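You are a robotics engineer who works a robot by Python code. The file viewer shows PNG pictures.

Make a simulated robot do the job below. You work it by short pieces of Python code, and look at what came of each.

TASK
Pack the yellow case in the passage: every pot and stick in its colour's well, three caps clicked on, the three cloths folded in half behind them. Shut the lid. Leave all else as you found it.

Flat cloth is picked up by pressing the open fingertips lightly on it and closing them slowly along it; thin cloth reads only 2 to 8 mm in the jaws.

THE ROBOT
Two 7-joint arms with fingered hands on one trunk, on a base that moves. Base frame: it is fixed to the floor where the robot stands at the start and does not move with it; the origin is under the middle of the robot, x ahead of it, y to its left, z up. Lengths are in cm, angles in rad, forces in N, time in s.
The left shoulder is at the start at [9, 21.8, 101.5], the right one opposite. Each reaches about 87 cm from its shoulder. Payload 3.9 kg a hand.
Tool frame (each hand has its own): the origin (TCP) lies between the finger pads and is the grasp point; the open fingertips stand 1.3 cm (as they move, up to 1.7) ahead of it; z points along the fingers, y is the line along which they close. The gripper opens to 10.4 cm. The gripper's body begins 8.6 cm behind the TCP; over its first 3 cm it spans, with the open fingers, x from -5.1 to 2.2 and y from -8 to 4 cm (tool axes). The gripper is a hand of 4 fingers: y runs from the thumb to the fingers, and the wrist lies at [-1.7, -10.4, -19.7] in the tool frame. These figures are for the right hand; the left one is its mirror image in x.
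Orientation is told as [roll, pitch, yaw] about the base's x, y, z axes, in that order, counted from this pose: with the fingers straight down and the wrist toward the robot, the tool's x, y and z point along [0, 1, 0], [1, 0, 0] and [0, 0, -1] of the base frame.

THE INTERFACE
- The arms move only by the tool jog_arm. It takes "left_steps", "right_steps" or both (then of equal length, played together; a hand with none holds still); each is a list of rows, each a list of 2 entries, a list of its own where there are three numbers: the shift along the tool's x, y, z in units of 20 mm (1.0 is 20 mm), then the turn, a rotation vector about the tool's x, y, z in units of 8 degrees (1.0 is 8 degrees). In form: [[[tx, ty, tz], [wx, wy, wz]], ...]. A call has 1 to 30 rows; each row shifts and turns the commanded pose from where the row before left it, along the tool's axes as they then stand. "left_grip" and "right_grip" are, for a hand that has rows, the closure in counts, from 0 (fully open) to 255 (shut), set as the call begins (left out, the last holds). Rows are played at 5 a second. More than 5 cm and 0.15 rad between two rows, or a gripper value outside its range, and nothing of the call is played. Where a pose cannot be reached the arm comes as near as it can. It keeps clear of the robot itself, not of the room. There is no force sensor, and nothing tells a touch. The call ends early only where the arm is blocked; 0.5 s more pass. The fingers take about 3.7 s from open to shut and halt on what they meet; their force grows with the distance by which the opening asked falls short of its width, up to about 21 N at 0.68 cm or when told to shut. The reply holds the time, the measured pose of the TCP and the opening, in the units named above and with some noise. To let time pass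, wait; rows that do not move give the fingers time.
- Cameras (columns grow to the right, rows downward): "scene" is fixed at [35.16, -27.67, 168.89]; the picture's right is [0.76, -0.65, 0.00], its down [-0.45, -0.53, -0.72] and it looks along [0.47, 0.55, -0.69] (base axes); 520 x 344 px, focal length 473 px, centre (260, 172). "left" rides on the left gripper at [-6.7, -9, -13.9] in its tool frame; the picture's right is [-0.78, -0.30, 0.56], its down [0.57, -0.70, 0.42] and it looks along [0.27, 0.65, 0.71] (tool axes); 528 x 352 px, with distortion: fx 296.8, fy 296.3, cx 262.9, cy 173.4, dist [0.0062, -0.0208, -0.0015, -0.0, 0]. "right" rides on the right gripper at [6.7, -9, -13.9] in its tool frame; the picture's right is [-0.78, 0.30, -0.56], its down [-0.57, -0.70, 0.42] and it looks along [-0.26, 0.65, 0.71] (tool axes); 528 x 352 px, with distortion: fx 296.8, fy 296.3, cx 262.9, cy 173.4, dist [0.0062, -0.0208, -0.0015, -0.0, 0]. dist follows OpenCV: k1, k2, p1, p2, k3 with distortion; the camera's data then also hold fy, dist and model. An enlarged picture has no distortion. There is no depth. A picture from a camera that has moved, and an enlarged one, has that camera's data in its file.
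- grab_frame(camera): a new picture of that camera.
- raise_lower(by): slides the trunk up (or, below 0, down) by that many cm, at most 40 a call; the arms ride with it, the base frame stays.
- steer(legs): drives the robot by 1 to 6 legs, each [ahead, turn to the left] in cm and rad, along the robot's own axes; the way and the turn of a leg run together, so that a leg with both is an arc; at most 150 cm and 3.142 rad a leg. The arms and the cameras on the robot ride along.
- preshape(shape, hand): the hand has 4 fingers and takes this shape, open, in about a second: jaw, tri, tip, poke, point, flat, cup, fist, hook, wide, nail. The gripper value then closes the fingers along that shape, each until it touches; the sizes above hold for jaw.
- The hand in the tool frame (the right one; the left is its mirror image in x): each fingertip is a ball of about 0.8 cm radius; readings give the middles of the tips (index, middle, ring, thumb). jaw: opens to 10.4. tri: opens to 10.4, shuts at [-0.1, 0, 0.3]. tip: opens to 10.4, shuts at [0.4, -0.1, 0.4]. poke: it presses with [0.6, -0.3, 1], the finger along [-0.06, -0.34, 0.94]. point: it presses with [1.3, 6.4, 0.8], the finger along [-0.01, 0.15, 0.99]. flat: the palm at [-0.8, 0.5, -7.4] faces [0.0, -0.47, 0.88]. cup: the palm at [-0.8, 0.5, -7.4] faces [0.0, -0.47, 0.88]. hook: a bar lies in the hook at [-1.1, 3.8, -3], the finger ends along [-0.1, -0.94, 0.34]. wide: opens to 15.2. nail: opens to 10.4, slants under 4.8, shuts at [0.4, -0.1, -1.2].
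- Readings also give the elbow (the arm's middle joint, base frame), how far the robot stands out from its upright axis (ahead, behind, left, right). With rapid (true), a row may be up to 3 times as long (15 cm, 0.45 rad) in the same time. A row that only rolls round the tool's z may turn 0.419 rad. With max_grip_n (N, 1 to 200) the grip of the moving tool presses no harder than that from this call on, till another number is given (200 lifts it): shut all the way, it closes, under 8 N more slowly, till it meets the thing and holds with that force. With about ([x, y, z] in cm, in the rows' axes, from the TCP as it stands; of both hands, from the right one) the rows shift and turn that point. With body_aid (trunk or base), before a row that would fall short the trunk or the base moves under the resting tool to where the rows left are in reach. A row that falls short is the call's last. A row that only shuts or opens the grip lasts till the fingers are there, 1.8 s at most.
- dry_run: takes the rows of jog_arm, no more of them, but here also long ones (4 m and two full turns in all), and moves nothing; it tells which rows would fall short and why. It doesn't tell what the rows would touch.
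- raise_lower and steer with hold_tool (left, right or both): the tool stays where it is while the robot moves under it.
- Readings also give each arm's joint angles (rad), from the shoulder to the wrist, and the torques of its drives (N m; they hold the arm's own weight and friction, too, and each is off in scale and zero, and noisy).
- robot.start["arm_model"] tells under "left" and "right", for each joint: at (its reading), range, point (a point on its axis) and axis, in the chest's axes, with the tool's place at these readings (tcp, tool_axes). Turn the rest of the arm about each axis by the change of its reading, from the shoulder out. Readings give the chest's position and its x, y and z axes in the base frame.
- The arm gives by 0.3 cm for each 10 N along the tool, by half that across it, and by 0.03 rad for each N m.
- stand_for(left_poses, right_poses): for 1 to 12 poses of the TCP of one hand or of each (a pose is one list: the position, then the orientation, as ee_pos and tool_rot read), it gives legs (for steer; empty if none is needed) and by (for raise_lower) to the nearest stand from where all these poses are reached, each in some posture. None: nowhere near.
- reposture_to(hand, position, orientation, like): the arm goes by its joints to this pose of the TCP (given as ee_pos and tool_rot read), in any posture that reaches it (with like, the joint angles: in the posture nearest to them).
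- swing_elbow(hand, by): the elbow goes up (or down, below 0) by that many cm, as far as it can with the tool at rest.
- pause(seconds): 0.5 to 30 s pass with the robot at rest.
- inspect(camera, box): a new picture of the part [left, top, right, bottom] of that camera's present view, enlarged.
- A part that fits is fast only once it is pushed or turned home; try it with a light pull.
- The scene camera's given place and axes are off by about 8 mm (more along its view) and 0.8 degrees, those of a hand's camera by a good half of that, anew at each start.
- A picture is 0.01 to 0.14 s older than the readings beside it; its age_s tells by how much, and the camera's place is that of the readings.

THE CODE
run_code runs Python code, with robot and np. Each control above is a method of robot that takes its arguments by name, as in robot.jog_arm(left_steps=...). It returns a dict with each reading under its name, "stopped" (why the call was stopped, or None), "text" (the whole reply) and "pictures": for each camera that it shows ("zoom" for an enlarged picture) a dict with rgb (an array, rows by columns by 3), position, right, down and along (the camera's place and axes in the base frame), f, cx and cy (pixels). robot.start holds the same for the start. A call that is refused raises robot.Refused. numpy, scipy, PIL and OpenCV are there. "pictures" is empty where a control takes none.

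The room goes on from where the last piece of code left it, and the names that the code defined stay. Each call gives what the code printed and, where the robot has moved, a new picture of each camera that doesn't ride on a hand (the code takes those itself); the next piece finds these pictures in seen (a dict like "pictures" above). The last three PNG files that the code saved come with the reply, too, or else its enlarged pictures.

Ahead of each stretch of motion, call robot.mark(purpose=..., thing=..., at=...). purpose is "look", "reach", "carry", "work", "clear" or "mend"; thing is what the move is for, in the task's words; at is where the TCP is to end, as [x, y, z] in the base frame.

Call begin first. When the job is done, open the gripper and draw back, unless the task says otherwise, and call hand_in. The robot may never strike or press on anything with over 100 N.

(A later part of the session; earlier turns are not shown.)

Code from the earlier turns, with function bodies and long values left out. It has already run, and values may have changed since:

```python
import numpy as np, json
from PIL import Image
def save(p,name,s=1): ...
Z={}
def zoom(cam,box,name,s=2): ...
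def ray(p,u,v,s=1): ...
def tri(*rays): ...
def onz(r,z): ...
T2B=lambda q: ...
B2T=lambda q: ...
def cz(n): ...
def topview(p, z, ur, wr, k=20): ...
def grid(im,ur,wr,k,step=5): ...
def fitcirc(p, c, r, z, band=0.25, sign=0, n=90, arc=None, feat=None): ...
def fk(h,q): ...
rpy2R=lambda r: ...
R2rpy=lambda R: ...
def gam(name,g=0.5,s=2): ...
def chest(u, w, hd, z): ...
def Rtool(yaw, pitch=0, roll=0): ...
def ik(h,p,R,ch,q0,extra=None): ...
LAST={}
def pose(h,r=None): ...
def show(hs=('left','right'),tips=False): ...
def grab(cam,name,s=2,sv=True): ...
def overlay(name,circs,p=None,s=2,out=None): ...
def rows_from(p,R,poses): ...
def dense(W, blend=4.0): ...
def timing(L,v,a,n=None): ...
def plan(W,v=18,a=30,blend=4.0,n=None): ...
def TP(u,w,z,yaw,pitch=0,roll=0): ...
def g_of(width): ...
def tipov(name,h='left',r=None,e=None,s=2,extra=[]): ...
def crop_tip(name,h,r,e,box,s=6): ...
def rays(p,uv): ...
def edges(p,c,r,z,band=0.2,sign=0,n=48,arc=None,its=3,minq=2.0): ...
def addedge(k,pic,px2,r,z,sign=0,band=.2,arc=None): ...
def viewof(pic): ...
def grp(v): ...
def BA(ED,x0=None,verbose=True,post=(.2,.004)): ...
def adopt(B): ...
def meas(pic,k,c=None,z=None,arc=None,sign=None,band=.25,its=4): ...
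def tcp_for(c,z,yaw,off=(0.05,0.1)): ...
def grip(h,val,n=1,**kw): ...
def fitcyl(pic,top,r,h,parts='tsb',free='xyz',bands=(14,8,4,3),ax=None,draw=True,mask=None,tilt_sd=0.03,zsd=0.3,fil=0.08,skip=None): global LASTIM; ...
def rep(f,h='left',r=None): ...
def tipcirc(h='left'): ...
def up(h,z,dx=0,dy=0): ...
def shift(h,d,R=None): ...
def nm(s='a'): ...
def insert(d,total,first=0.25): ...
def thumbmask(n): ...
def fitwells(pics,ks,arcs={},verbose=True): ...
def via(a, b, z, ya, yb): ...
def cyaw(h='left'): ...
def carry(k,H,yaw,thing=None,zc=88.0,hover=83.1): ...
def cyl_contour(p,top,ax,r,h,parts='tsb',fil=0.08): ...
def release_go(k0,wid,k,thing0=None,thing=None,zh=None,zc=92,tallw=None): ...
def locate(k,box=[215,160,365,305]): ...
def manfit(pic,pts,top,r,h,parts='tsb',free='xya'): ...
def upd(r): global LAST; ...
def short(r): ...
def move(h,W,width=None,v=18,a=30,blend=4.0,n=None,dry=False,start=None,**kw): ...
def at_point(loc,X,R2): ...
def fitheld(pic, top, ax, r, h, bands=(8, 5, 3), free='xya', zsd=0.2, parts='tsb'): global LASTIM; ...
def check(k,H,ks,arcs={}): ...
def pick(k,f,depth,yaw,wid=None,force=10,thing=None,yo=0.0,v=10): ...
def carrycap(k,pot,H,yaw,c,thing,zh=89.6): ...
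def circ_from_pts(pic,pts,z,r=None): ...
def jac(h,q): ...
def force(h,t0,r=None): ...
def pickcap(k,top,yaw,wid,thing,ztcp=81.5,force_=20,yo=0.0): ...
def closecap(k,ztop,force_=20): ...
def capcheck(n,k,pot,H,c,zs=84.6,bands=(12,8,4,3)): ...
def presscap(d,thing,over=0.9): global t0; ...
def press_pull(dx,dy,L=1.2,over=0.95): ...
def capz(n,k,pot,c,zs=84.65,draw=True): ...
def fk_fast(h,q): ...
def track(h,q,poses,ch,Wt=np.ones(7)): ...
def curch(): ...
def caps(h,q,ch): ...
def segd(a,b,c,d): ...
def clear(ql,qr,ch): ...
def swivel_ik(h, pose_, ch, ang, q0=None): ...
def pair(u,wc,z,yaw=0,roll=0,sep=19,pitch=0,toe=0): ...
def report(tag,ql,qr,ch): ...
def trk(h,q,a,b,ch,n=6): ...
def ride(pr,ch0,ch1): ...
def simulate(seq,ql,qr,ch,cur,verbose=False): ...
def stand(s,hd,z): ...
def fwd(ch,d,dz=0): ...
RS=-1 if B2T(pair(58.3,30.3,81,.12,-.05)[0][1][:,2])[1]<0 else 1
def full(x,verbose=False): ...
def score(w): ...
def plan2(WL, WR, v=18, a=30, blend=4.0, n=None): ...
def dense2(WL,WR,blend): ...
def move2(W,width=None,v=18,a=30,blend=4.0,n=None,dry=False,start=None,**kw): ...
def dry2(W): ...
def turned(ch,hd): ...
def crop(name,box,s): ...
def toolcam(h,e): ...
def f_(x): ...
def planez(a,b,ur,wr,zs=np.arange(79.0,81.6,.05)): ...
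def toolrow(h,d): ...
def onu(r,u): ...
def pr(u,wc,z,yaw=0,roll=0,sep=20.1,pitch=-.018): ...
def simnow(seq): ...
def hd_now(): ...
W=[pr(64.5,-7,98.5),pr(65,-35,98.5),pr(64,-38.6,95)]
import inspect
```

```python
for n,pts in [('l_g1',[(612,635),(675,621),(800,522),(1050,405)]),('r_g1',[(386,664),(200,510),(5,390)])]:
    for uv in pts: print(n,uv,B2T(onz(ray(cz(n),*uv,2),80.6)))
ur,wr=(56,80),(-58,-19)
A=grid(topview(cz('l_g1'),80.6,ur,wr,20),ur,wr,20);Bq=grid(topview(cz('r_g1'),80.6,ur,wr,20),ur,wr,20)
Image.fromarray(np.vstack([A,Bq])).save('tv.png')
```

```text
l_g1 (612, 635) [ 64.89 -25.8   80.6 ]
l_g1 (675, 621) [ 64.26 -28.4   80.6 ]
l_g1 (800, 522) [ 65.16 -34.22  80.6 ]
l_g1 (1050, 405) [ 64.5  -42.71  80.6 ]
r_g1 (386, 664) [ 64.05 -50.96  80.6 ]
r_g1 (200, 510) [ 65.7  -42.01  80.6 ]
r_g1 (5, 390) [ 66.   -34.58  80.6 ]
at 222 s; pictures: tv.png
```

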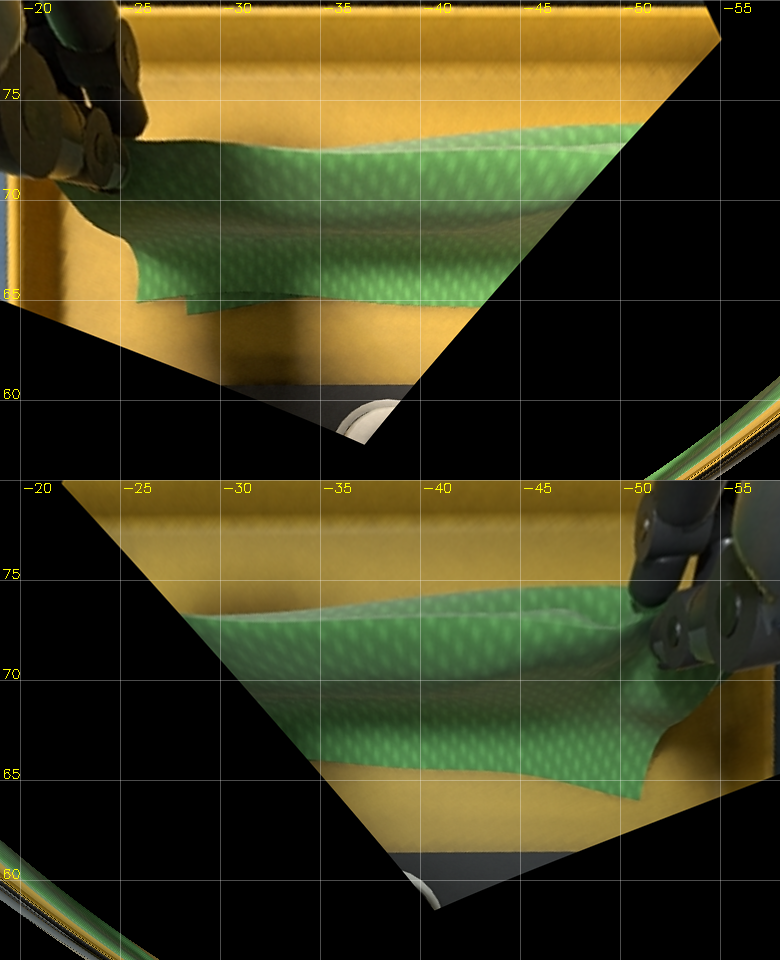

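```python
zoom('right',[60,150,300,350],'r_z',1); zoom('left',[240,170,480,340],'l_z',1); zoom('scene',[270,270,400,344],'s_z',1)
print(Z['r_z']['rgb'].shape)
for n in ['r_z','l_z','s_z']: save(Z[n],n+'.png',2)
```

```text
(354, 528, 3)
at 222 s; pictures: r_z.png, l_z.png, s_z.png
```

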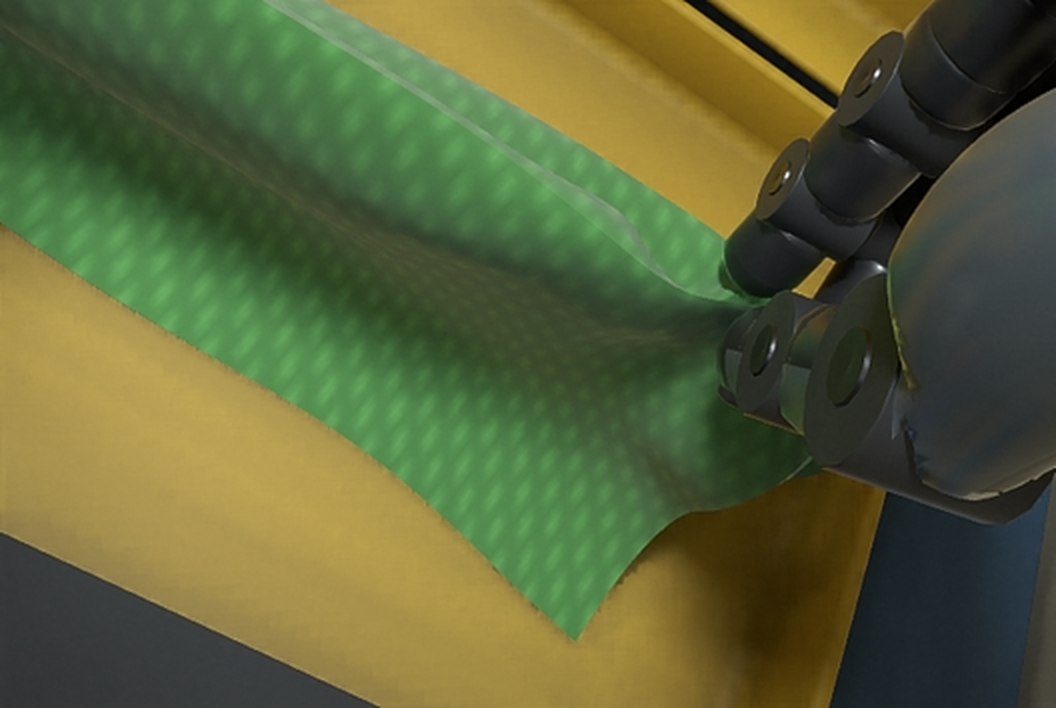

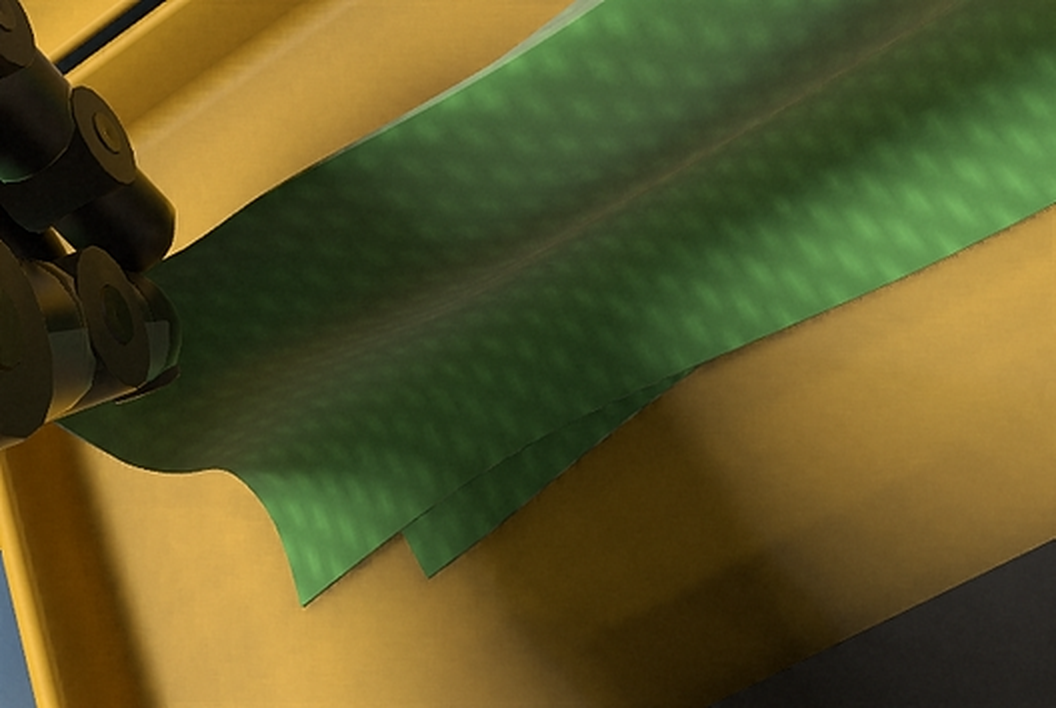

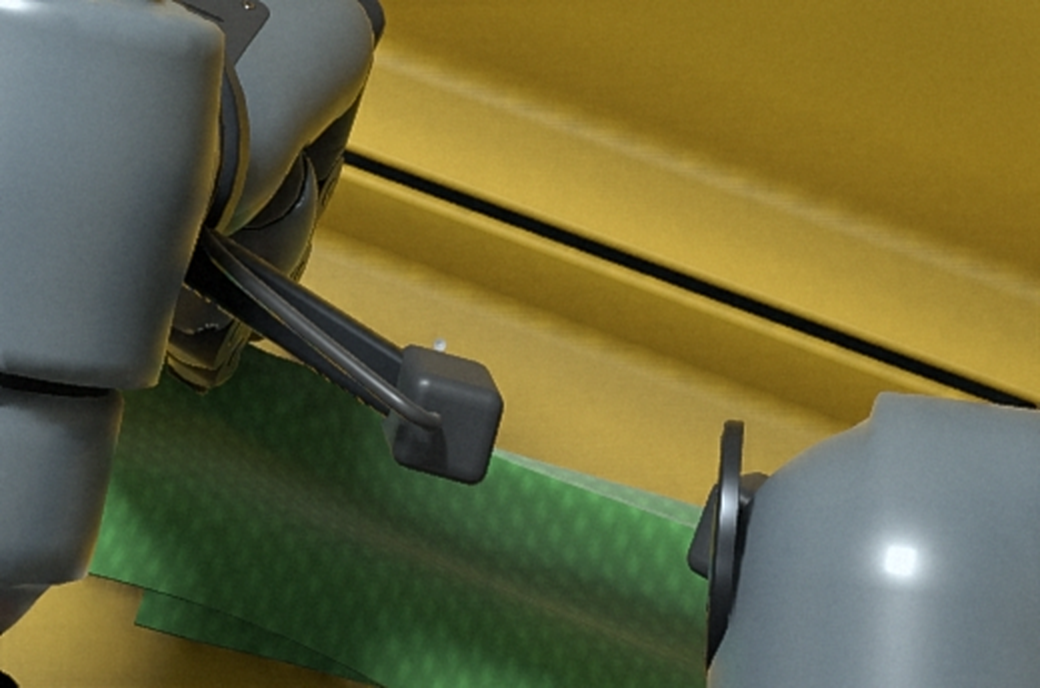

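```python
r=move2([pr(66.5,-38.6,91.8), pr(63.7,-38.6,92.0)],v=5,a=10,blend=1.2)
grab('left','l_g2'); grab('right','r_g2')
for n in ['l_g2','r_g2']: pass
ur,wr=(56,80),(-58,-19)
A=grid(topview(cz('l_g2'),80.6,ur,wr,20),ur,wr,20);Bq=grid(topview(cz('r_g2'),80.6,ur,wr,20),ur,wr,20)
Image.fromarray(np.vstack([A,Bq])).save('tv.png')
show()
```

```text
left T [ 63.69 -28.54  92.01] rpy [0.004, -0.019, -0.003] w 0.0 elb [ 46.06   6.66 104.31] q [0.895, 0.227, -1.086, 1.614, 0.234, -1.698, 1.48]
right T [ 63.61 -48.62  92.65] rpy [0.0, -0.023, 0.0] w 0.0 elb [ 19.51 -51.16 100.71] q [0.312, 0.696, -0.229, 1.887, 0.632, -1.295, 0.269]
t 223.4 chest [ 10.08  -8.41 121.05] hd 0.235
at 224 s; pictures: scene, l_g2.png, r_g2.png, tv.png
```

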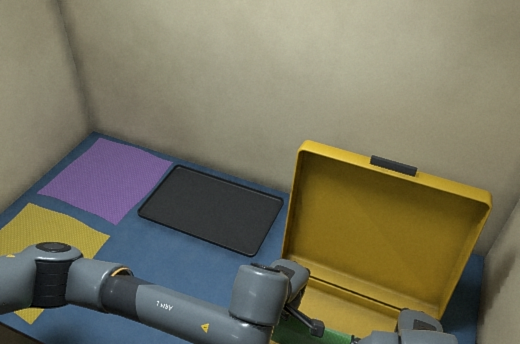

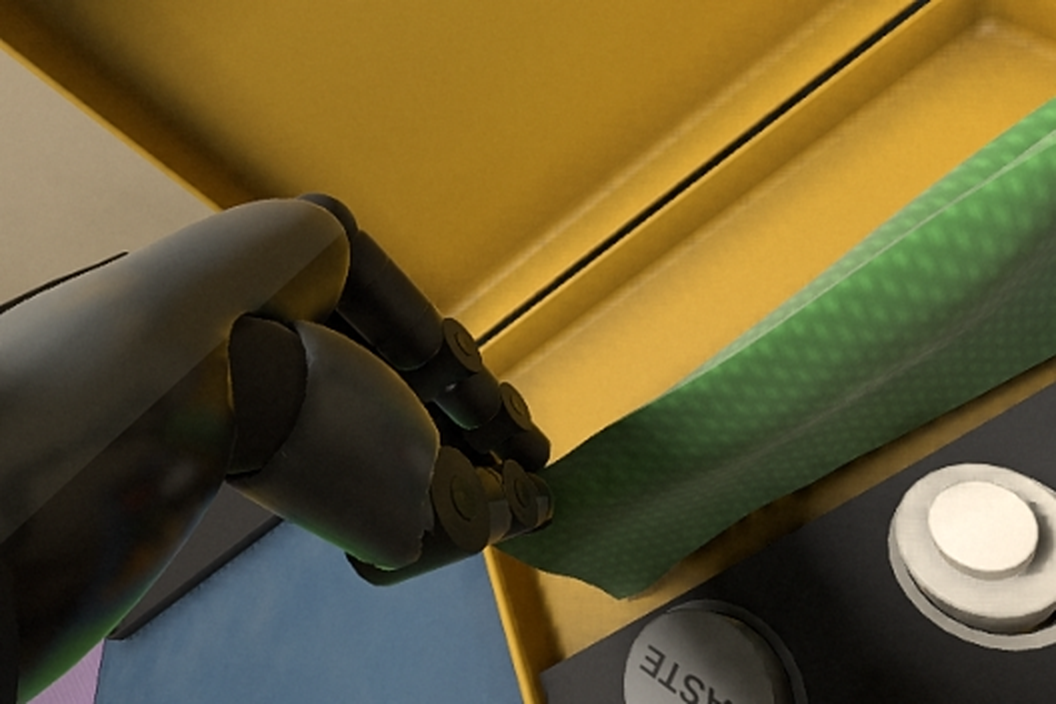

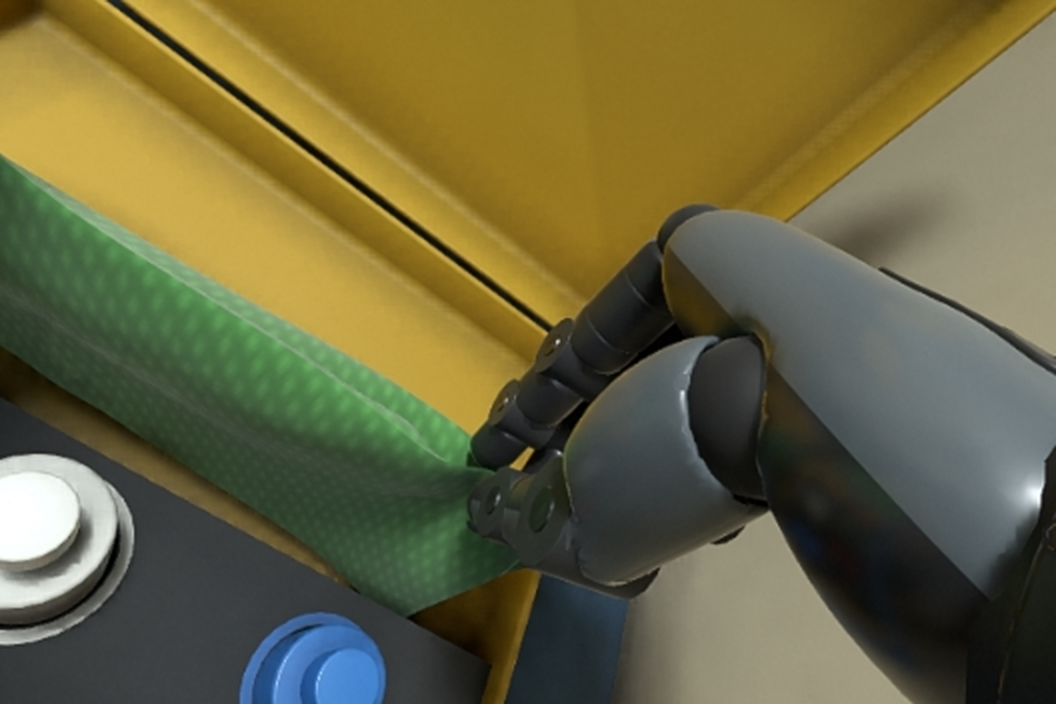

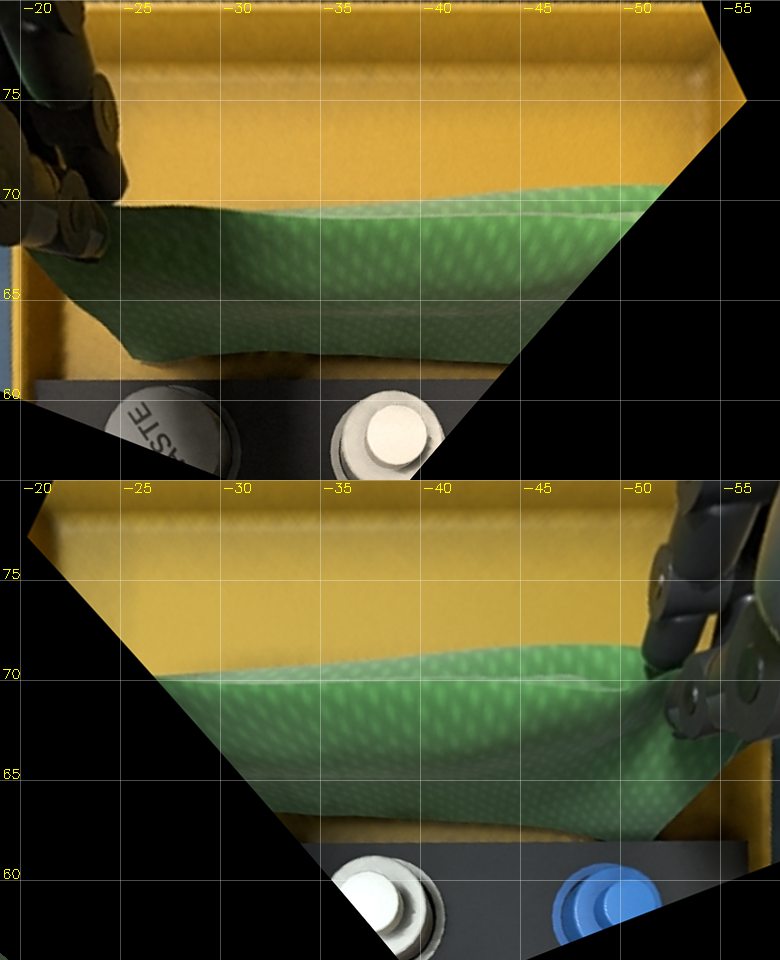

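```python
r=move2([pr(67.2,-38.6,89.6), pr(74.0,-38.6,82.6)],v=6,a=10,blend=2.5)
grab('left','l_g3'); grab('right','r_g3')
ur,wr=(56,80),(-58,-19)
A=grid(topview(cz('l_g3'),80.6,ur,wr,20),ur,wr,20);Bq=grid(topview(cz('r_g3'),80.6,ur,wr,20),ur,wr,20)
Image.fromarray(np.vstack([A,Bq])).save('tv.png')
show(tips=True)
```

```text
left T [ 73.98 -28.53  82.64] rpy [0.004, -0.019, -0.005] w 0.0 elb [ 45.85   3.3  105.29] q [0.958, 0.127, -1.122, 1.058, 0.262, -1.26, 1.412]
   tips [[-0.69, -0.22, 0.33], [1.14, -0.26, 0.13], [2.94, -0.38, -6.37], [-0.01, -1.62, 0.33]] tq [14.62, 1.52, 6.45, 5.73, -1.58, 0.05, 0.03]
right T [ 74.04 -48.61  83.46] rpy [0.0, -0.021, 0.002] w 0.0 elb [ 28.31 -46.9  101.81] q [0.592, 0.517, -0.407, 1.271, 0.592, -0.995, 0.155]
   tips [[0.73, 0.48, 0.47], [-1.17, 0.2, 0.35], [-2.96, -0.45, -6.36], [0.01, -1.29, 0.37]] tq [17.89, 8.84, 3.29, 9.5, -1.36, 0.52, 0.01]
t 227.2 chest [ 10.05  -8.39 121.05] hd 0.235
at 227 s; pictures: scene, l_g3.png, r_g3.png, tv.png
```

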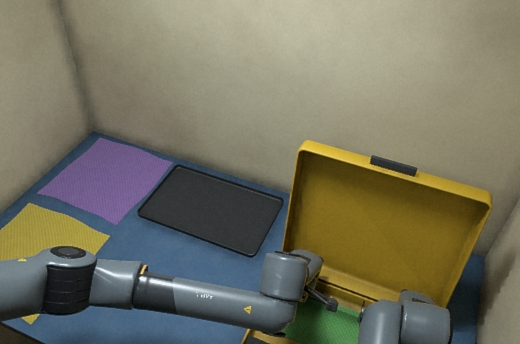

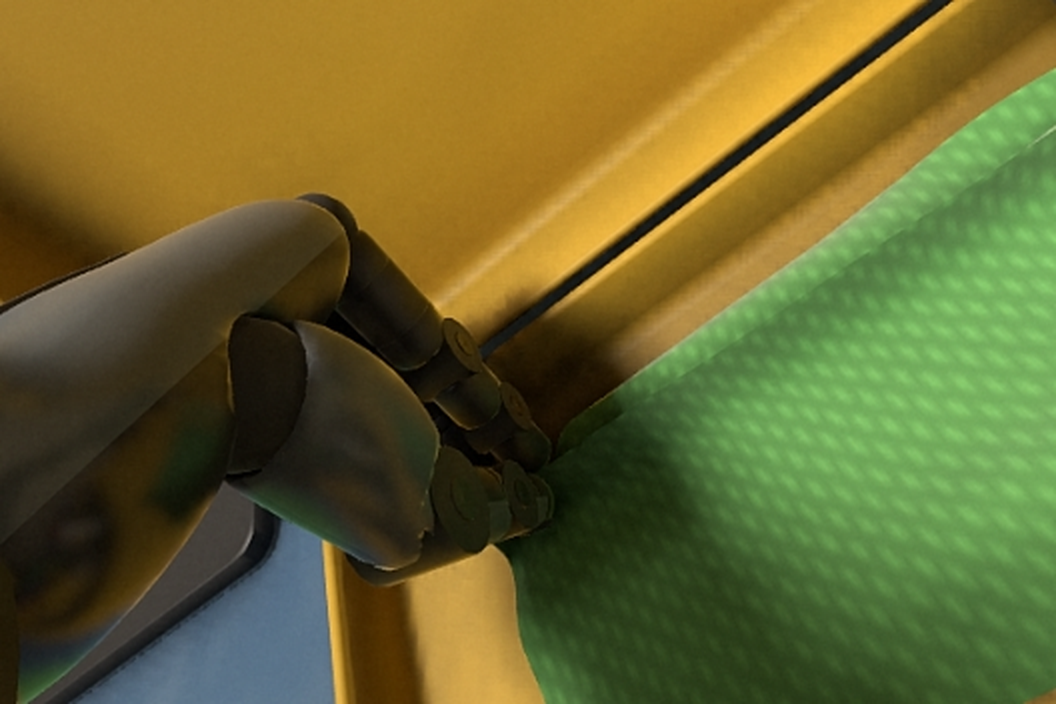

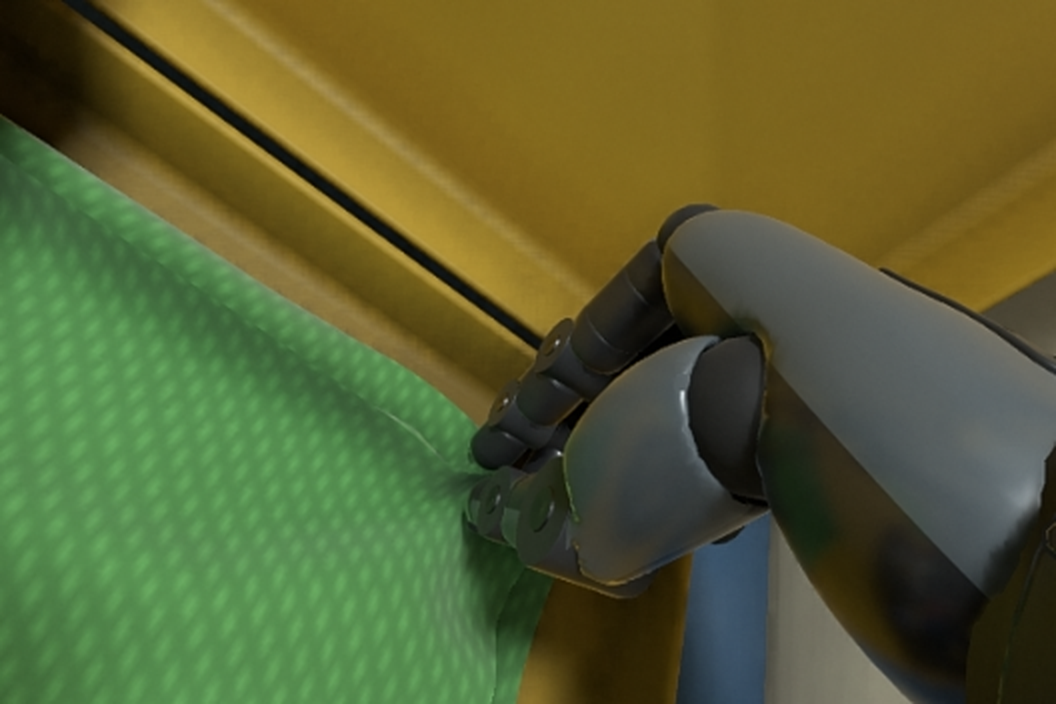

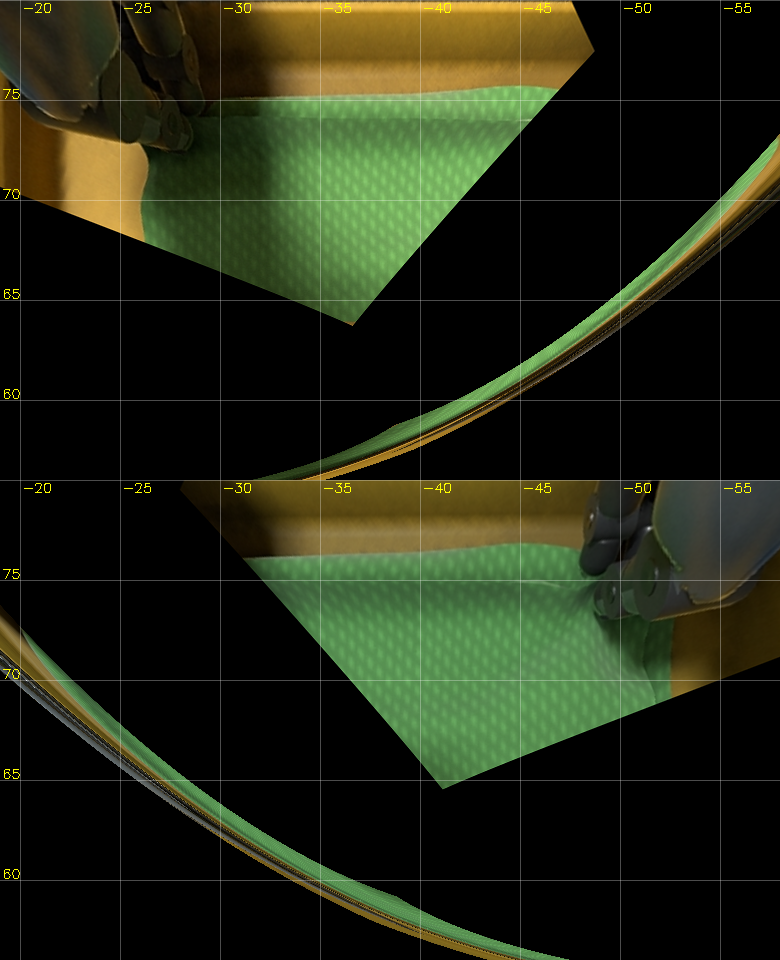

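```python
robot.mark(purpose='clear',thing='green cloth',at=[float(x) for x in T2B([65,-38.6,94])])
zr=[[[0,0,0],[0,0,0]]]
r=upd(robot.jog_arm(left_steps=zr,right_steps=zr,left_grip=g_of(1.8),right_grip=g_of(1.8)))
print(LAST['left_width'],LAST['right_width'])
r=move2([pr(73.5,-38.6,87.0), pr(65.0,-38.6,94)],v=12,a=20,blend=3)
grab('left','l_g4'); grab('right','r_g4')
ur,wr=(56,80),(-58,-19)
A_=grid(topview(cz('l_g4'),80.8,ur,wr,20),ur,wr,20);Bq=grid(topview(cz('r_g4'),80.8+.7,ur,wr,20),ur,wr,20)
Image.fromarray(np.vstack([A_,Bq])).save('tv.png')
show()
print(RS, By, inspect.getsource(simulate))
```

```text
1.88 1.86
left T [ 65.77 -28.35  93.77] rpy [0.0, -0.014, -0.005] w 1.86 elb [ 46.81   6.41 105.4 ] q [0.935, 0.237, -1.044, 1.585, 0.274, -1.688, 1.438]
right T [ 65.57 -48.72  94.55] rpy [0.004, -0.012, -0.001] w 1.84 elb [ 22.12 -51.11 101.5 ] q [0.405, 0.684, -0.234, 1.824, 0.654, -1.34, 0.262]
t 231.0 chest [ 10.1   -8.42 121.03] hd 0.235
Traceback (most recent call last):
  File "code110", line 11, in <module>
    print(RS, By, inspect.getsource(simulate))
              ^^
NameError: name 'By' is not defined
at 231 s; pictures: scene, l_g4.png, r_g4.png, tv.png
```

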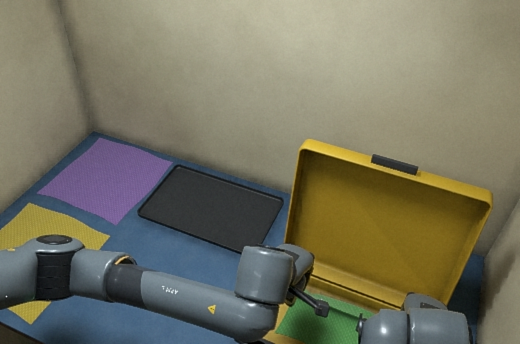

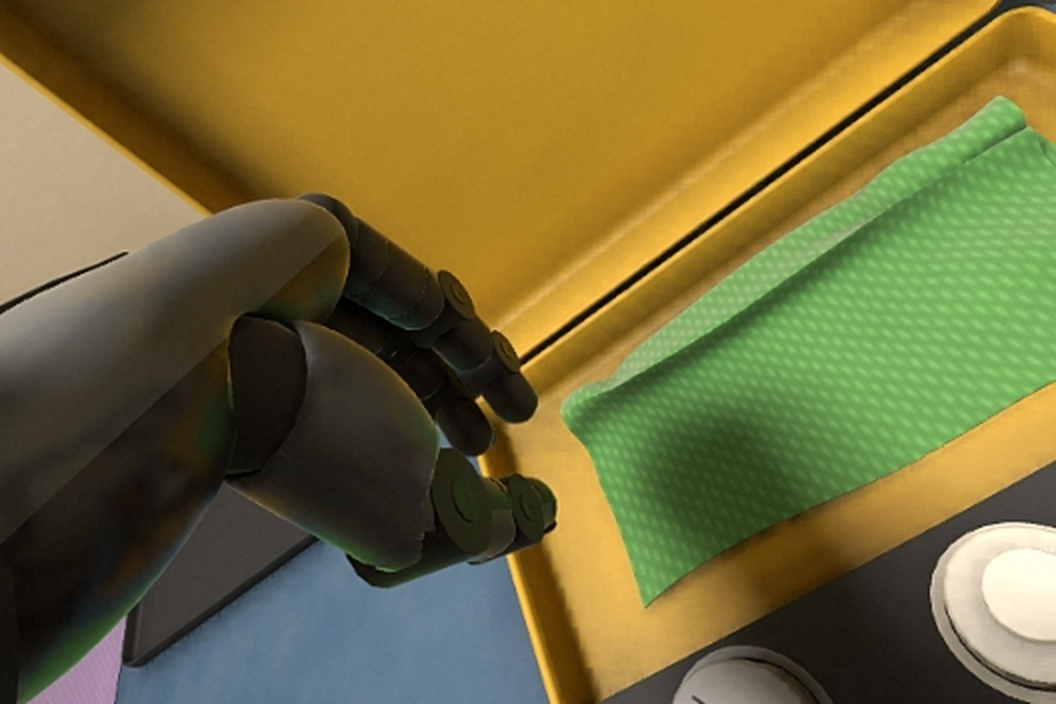

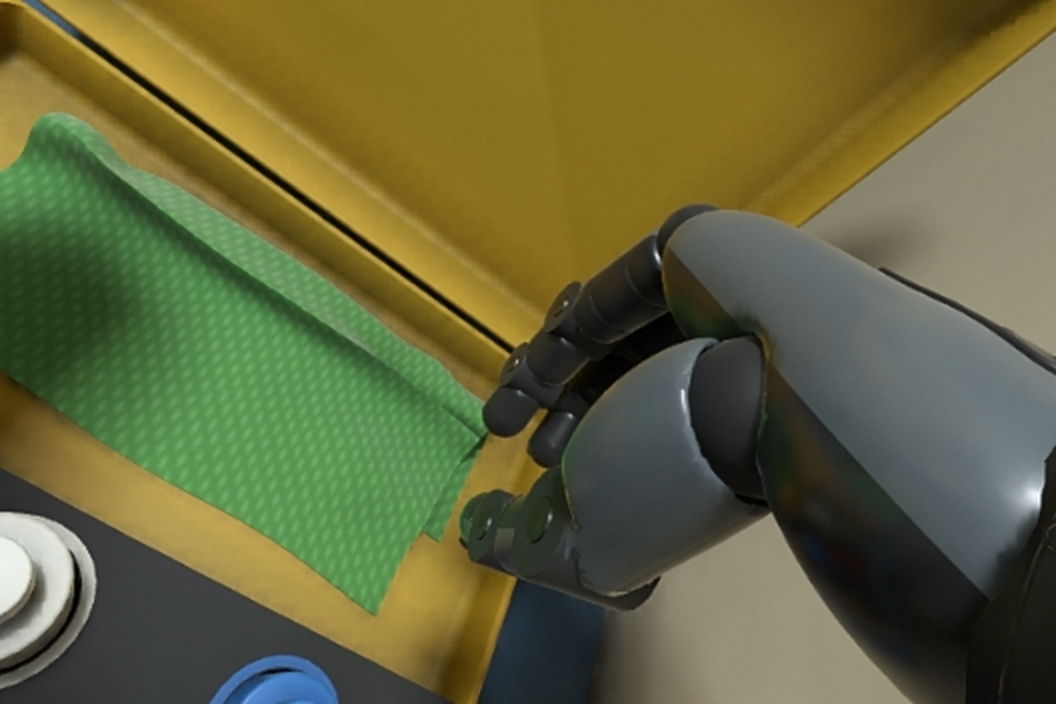

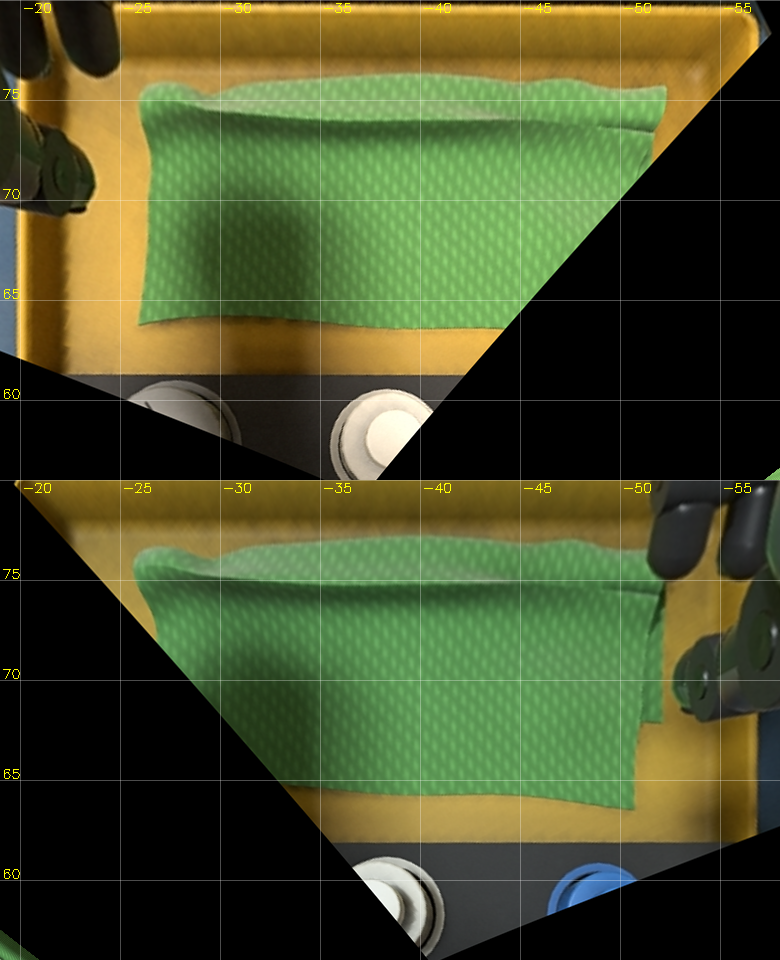

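```python
zoom('right',[150,180,270,320],'r_z',2); zoom('left',[440,35,528,110],'l_z',2); zoom('left',[270,170,420,310],'l_z2',2)
```

```text
at 231 s; pictures: r_z.png, l_z.png, l_z2.png
```

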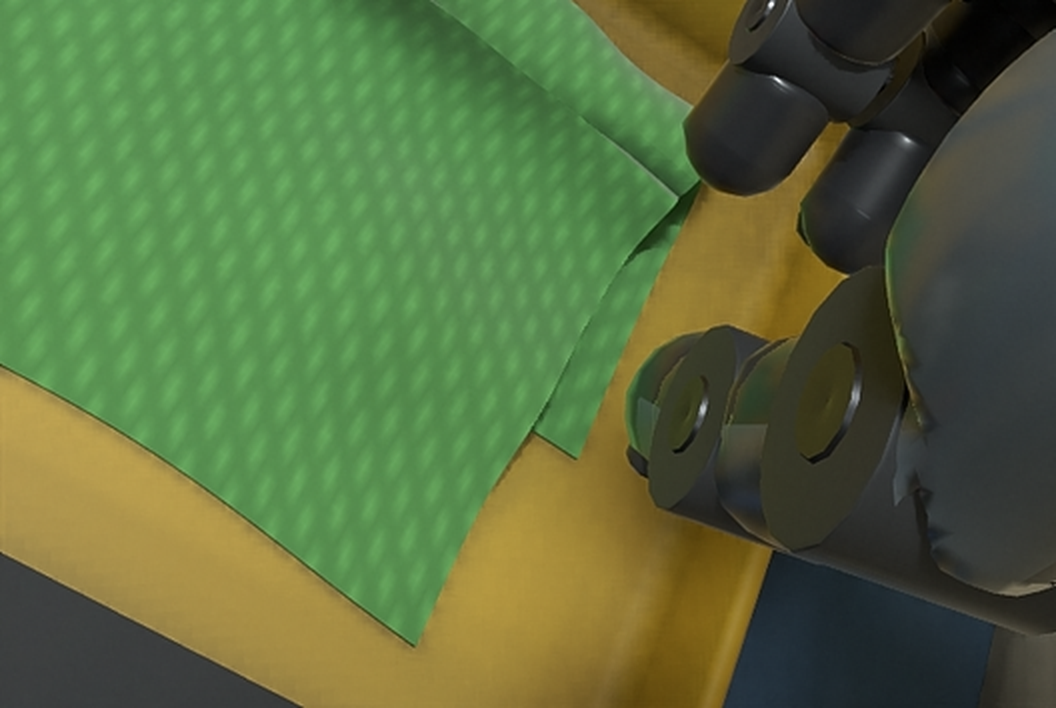

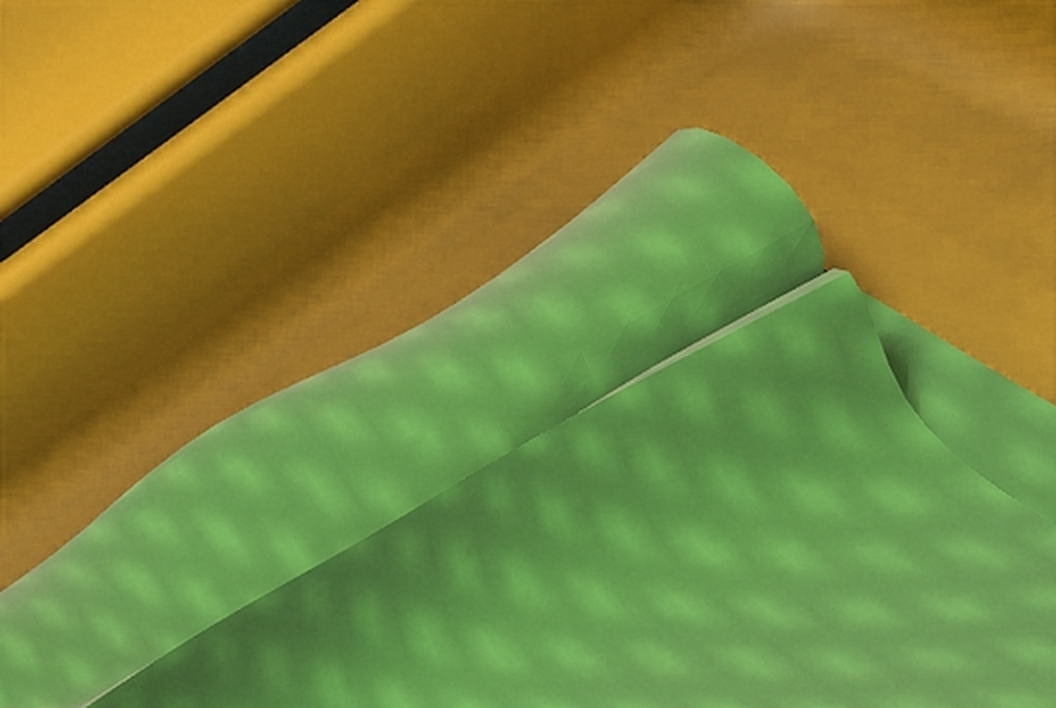

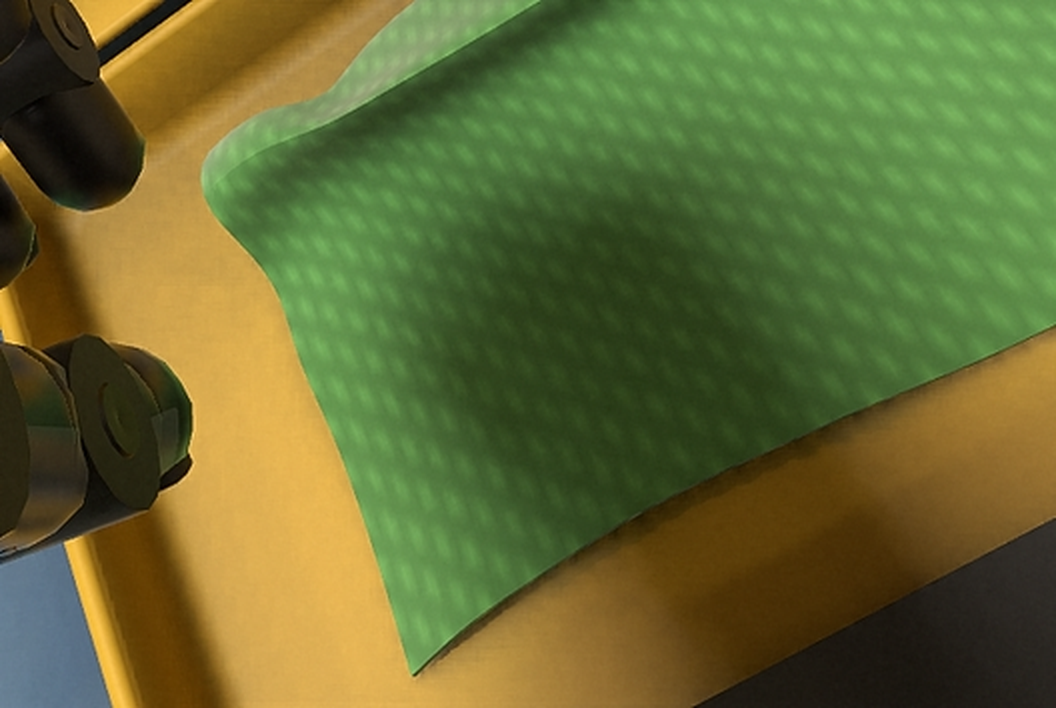

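```python
c=cz('r_z')
cor=B2T(onz(ray(c,577,460,2),81.1)); top=B2T(onz(ray(c,415,646,2),81.1)); e1=B2T(onz(ray(c,535,432,2),81.5)); e2=B2T(onz(ray(c,660,275,2),81.1))
print(cor,top,e1,e2)
Rp=Rtool(0,0,0)
def pokepose(u,w,z,R=Rp): return (T2B([u,w,z])-R@np.array([0.6,-0.3,1.0]),R)
P1=pokepose(cor[0]+0.6,cor[1]+0.1,84.0); P2=pokepose(cor[0]+0.6,cor[1]+0.1,81.2); P3=pokepose(cor[0]-3.8,cor[1]+0.1,81.2)
L0=pose('left')
simnow([('above',(L0,P1)),('press',(L0,P2)),('drag',(L0,P3))])
print(move('right',[P1,P2,P3],dry=True)['text'][:400])
```

```text
[ 68.03 -52.3   81.1 ] [ 63.62 -50.85  81.1 ] [ 67.91 -51.12  81.5 ] [ 72.55 -52.4   81.1 ]
above    wallL=30.5 wallR=4.0 arms=6.9 low=93.6 bodyL=5.3 bodyR=8.8 jl=0.32 jr=0.71 err=-0.0 
        L [ 0.94  0.24 -1.04  1.58  0.27 -1.69  1.44] [ 47.   6. 105.] R [ 0.45  0.63 -0.3   1.47  0.66 -1.09  0.11] [ 24. -50. 101.] tcp [ 66. -28.  94.] [ 69. -53.  85.]
press    wallL=30.5 wallR=4.0 arms=7.8 low=93.1 bodyL=5.3 bodyR=8.6 jl=0.32 jr=0.91 err=-0.0 
        L [ 0.94  0.24 -1.04  1.58  0.27 -1.69  1.44] [ 47.   6. 105.] R [ 0.44  0.6  -0.32  1.41  0.64 -1.02  0.09] [ 24. -49. 101.] tcp [ 66. -28.  94.] [ 69. -53.  82.]
drag     wallL=30.5 wallR=4.0 arms=8.1 low=92.0 bodyL=5.3 bodyR=9.2 jl=0.32 jr=0.91 err=-0.0 
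        L [ 0.94  0.24 -1.04  1.58  0.27 -1.69  1.44] [ 47.   6. 105.] R [ 0.29  0.65 -0.28  1.6   0.63 -1.05  0.12] [ 19. -50.  99.] tcp [ 66. -28.  94.] [ 65. -53.  82.]
every row is in reach
right fingertips at the last pose, as now bent (base frame): [[82.4, -17.4, 81.8], [83.2, -19.1, 81.8], [81.9, -21.8, 87.6], [79.6, -19.6, 81.9]]
at 231 s; pictures: scene
```

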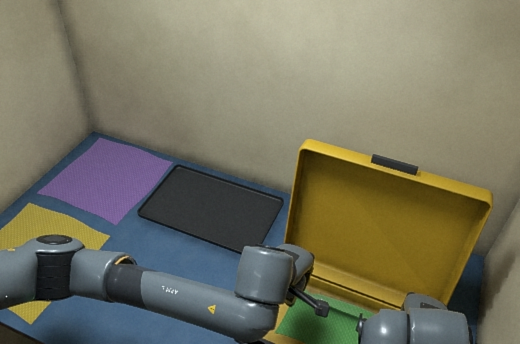

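```python
robot.mark(purpose='mend',thing='green cloth',at=[float(x) for x in P2[0]])
r=upd(robot.preshape(shape='poke',hand='right'))
show(('right',),tips=True)
r=move('right',[P1],v=14,a=25)
show(('right',),tips=True)
T0r=np.array(LAST['right_joint torques'])
grab('right','r_m1'); grab('left','l_m1')
```

```text
right T [ 65.63 -48.61  94.57] rpy [0.004, -0.012, 0.001] w 0.0 elb [ 22.15 -51.03 101.5 ] q [0.407, 0.682, -0.236, 1.822, 0.653, -1.34, 0.262]
   tips [[0.62, -0.25, 0.13], [-1.07, -0.36, -4.39], [-3.0, -0.7, -5.09], [1.84, 0.31, -3.38]] tq [15.83, 9.64, 4.33, 8.96, -1.26, 0.56, 0.0]
t 232.6 chest [ 10.08  -8.41 121.03] hd 0.235
right T [ 68.93 -52.87  85.  ] rpy [0.0, 0.0, 0.002] w 0.0 elb [ 23.89 -49.74 101.1 ] q [0.454, 0.627, -0.304, 1.466, 0.661, -1.086, 0.105]
   tips [[0.72, 0.11, 0.33], [-1.14, -0.25, -4.58], [-2.96, -0.68, -5.39], [0.71, -0.27, -3.99]] tq [16.85, 9.52, 4.02, 10.19, -1.29, 0.71, 0.06]
t 234.3 chest [ 10.1   -8.41 121.03] hd 0.235
at 234 s; pictures: scene, r_m1.png, l_m1.png
```

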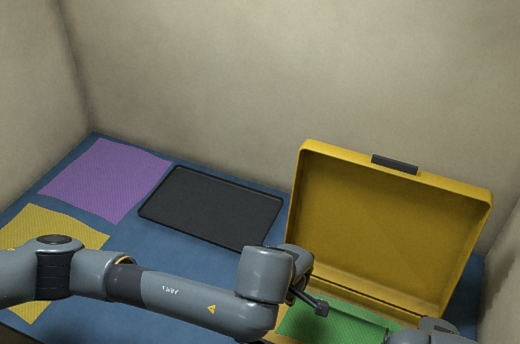

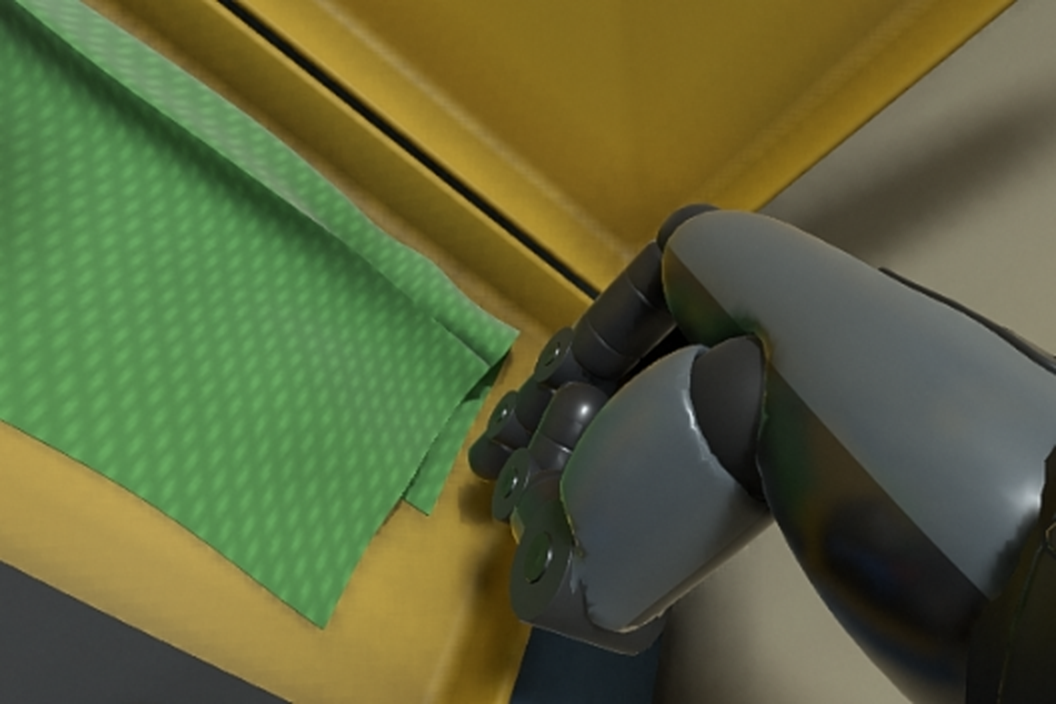

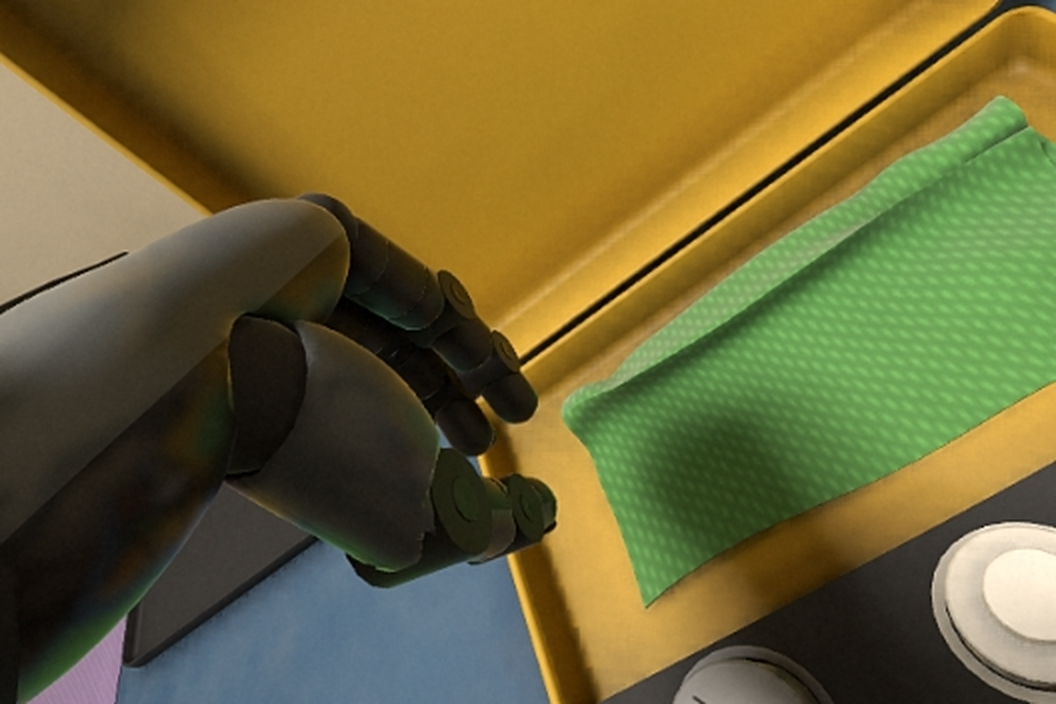

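```python
X,e=tri(ray(cz('r_z'),577,460,2),ray(cz('r_m1'),429,515,2)); print(B2T(X),e)
X2,e=tri(ray(cz('r_z'),415,646,2),ray(cz('r_m1'),324,629,2)); print(B2T(X2),e)
print(B2T(onz(ray(cz('r_m1'),429,515,2),81.1)),B2T(onz(ray(cz('r_m1'),403,498,2),81.4)))
Rp=Rtool(0,0,-0.2)
def tippose(u,w,zc,R=Rp): return (T2B([u,w,zc])-R@np.array([0.72,0.11,0.33]),R)
Q1=tippose(68.7,-52.15,82.6)
simnow([('near',(L0,Q1)),('drag',(L0,tippose(64.5,-52.1,82.0)))])
```

```text
[ 67.97 -52.26  81.18] [0.02, 0.02]
[ 63.49 -50.74  81.51] [0.03, 0.03]
[ 67.98 -52.27  81.1 ] [ 67.88 -51.13  81.4 ]
near     wallL=30.5 wallR=7.2 arms=5.0 low=92.7 bodyL=5.3 bodyR=8.6 jl=0.32 jr=0.93 err=-0.0 
        L [ 0.94  0.24 -1.04  1.58  0.28 -1.69  1.44] [ 47.   6. 105.] R [ 0.42  0.61 -0.41  1.49  0.41 -1.05  0.19] [ 23. -49. 100.] tcp [ 66. -28.  94.] [ 69. -53.  83.]
drag     wallL=30.5 wallR=6.4 arms=5.8 low=91.7 bodyL=5.3 bodyR=9.1 jl=0.32 jr=0.86 err=-0.0 
        L [ 0.94  0.24 -1.04  1.58  0.28 -1.69  1.44] [ 47.   6. 105.] R [ 0.28  0.65 -0.37  1.65  0.39 -1.07  0.21] [ 19. -50.  99.] tcp [ 66. -28.  94.] [ 64. -53.  82.]
at 234 s; pictures: none, as the robot has not moved
```

```python
r=move('right',[tippose(68.6,-52.15,82.7)],v=6,a=15)
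T0r=np.array(LAST['right_joint torques']); print(LAST['right_fingertips'][0])
r=move('right',[tippose(68.6,-52.15,81.8)],v=2,a=10)
show(('right',),tips=True); print('F',force('right',T0r))
grab('right','r_m2')
```

```text
[0.72, 0.11, 0.33]
right T [ 68.57 -52.78  82.45] rpy [-0.202, 0.002, 0.001] w 0.0 elb [ 23.29 -48.77 100.12] q [0.422, 0.6, -0.41, 1.471, 0.4, -1.038, 0.185]
   tips [[0.73, 0.01, 0.27], [-1.14, -0.25, -4.58], [-2.96, -0.68, -5.39], [0.71, -0.27, -3.99]] tq [14.65, 8.06, 3.28, 8.32, -0.91, 0.19, -0.01]
t 237.2 chest [ 10.04  -8.36 121.03] hd 0.235
F [ 0.08 -0.02  4.31]
at 237 s; pictures: scene, r_m2.png
```

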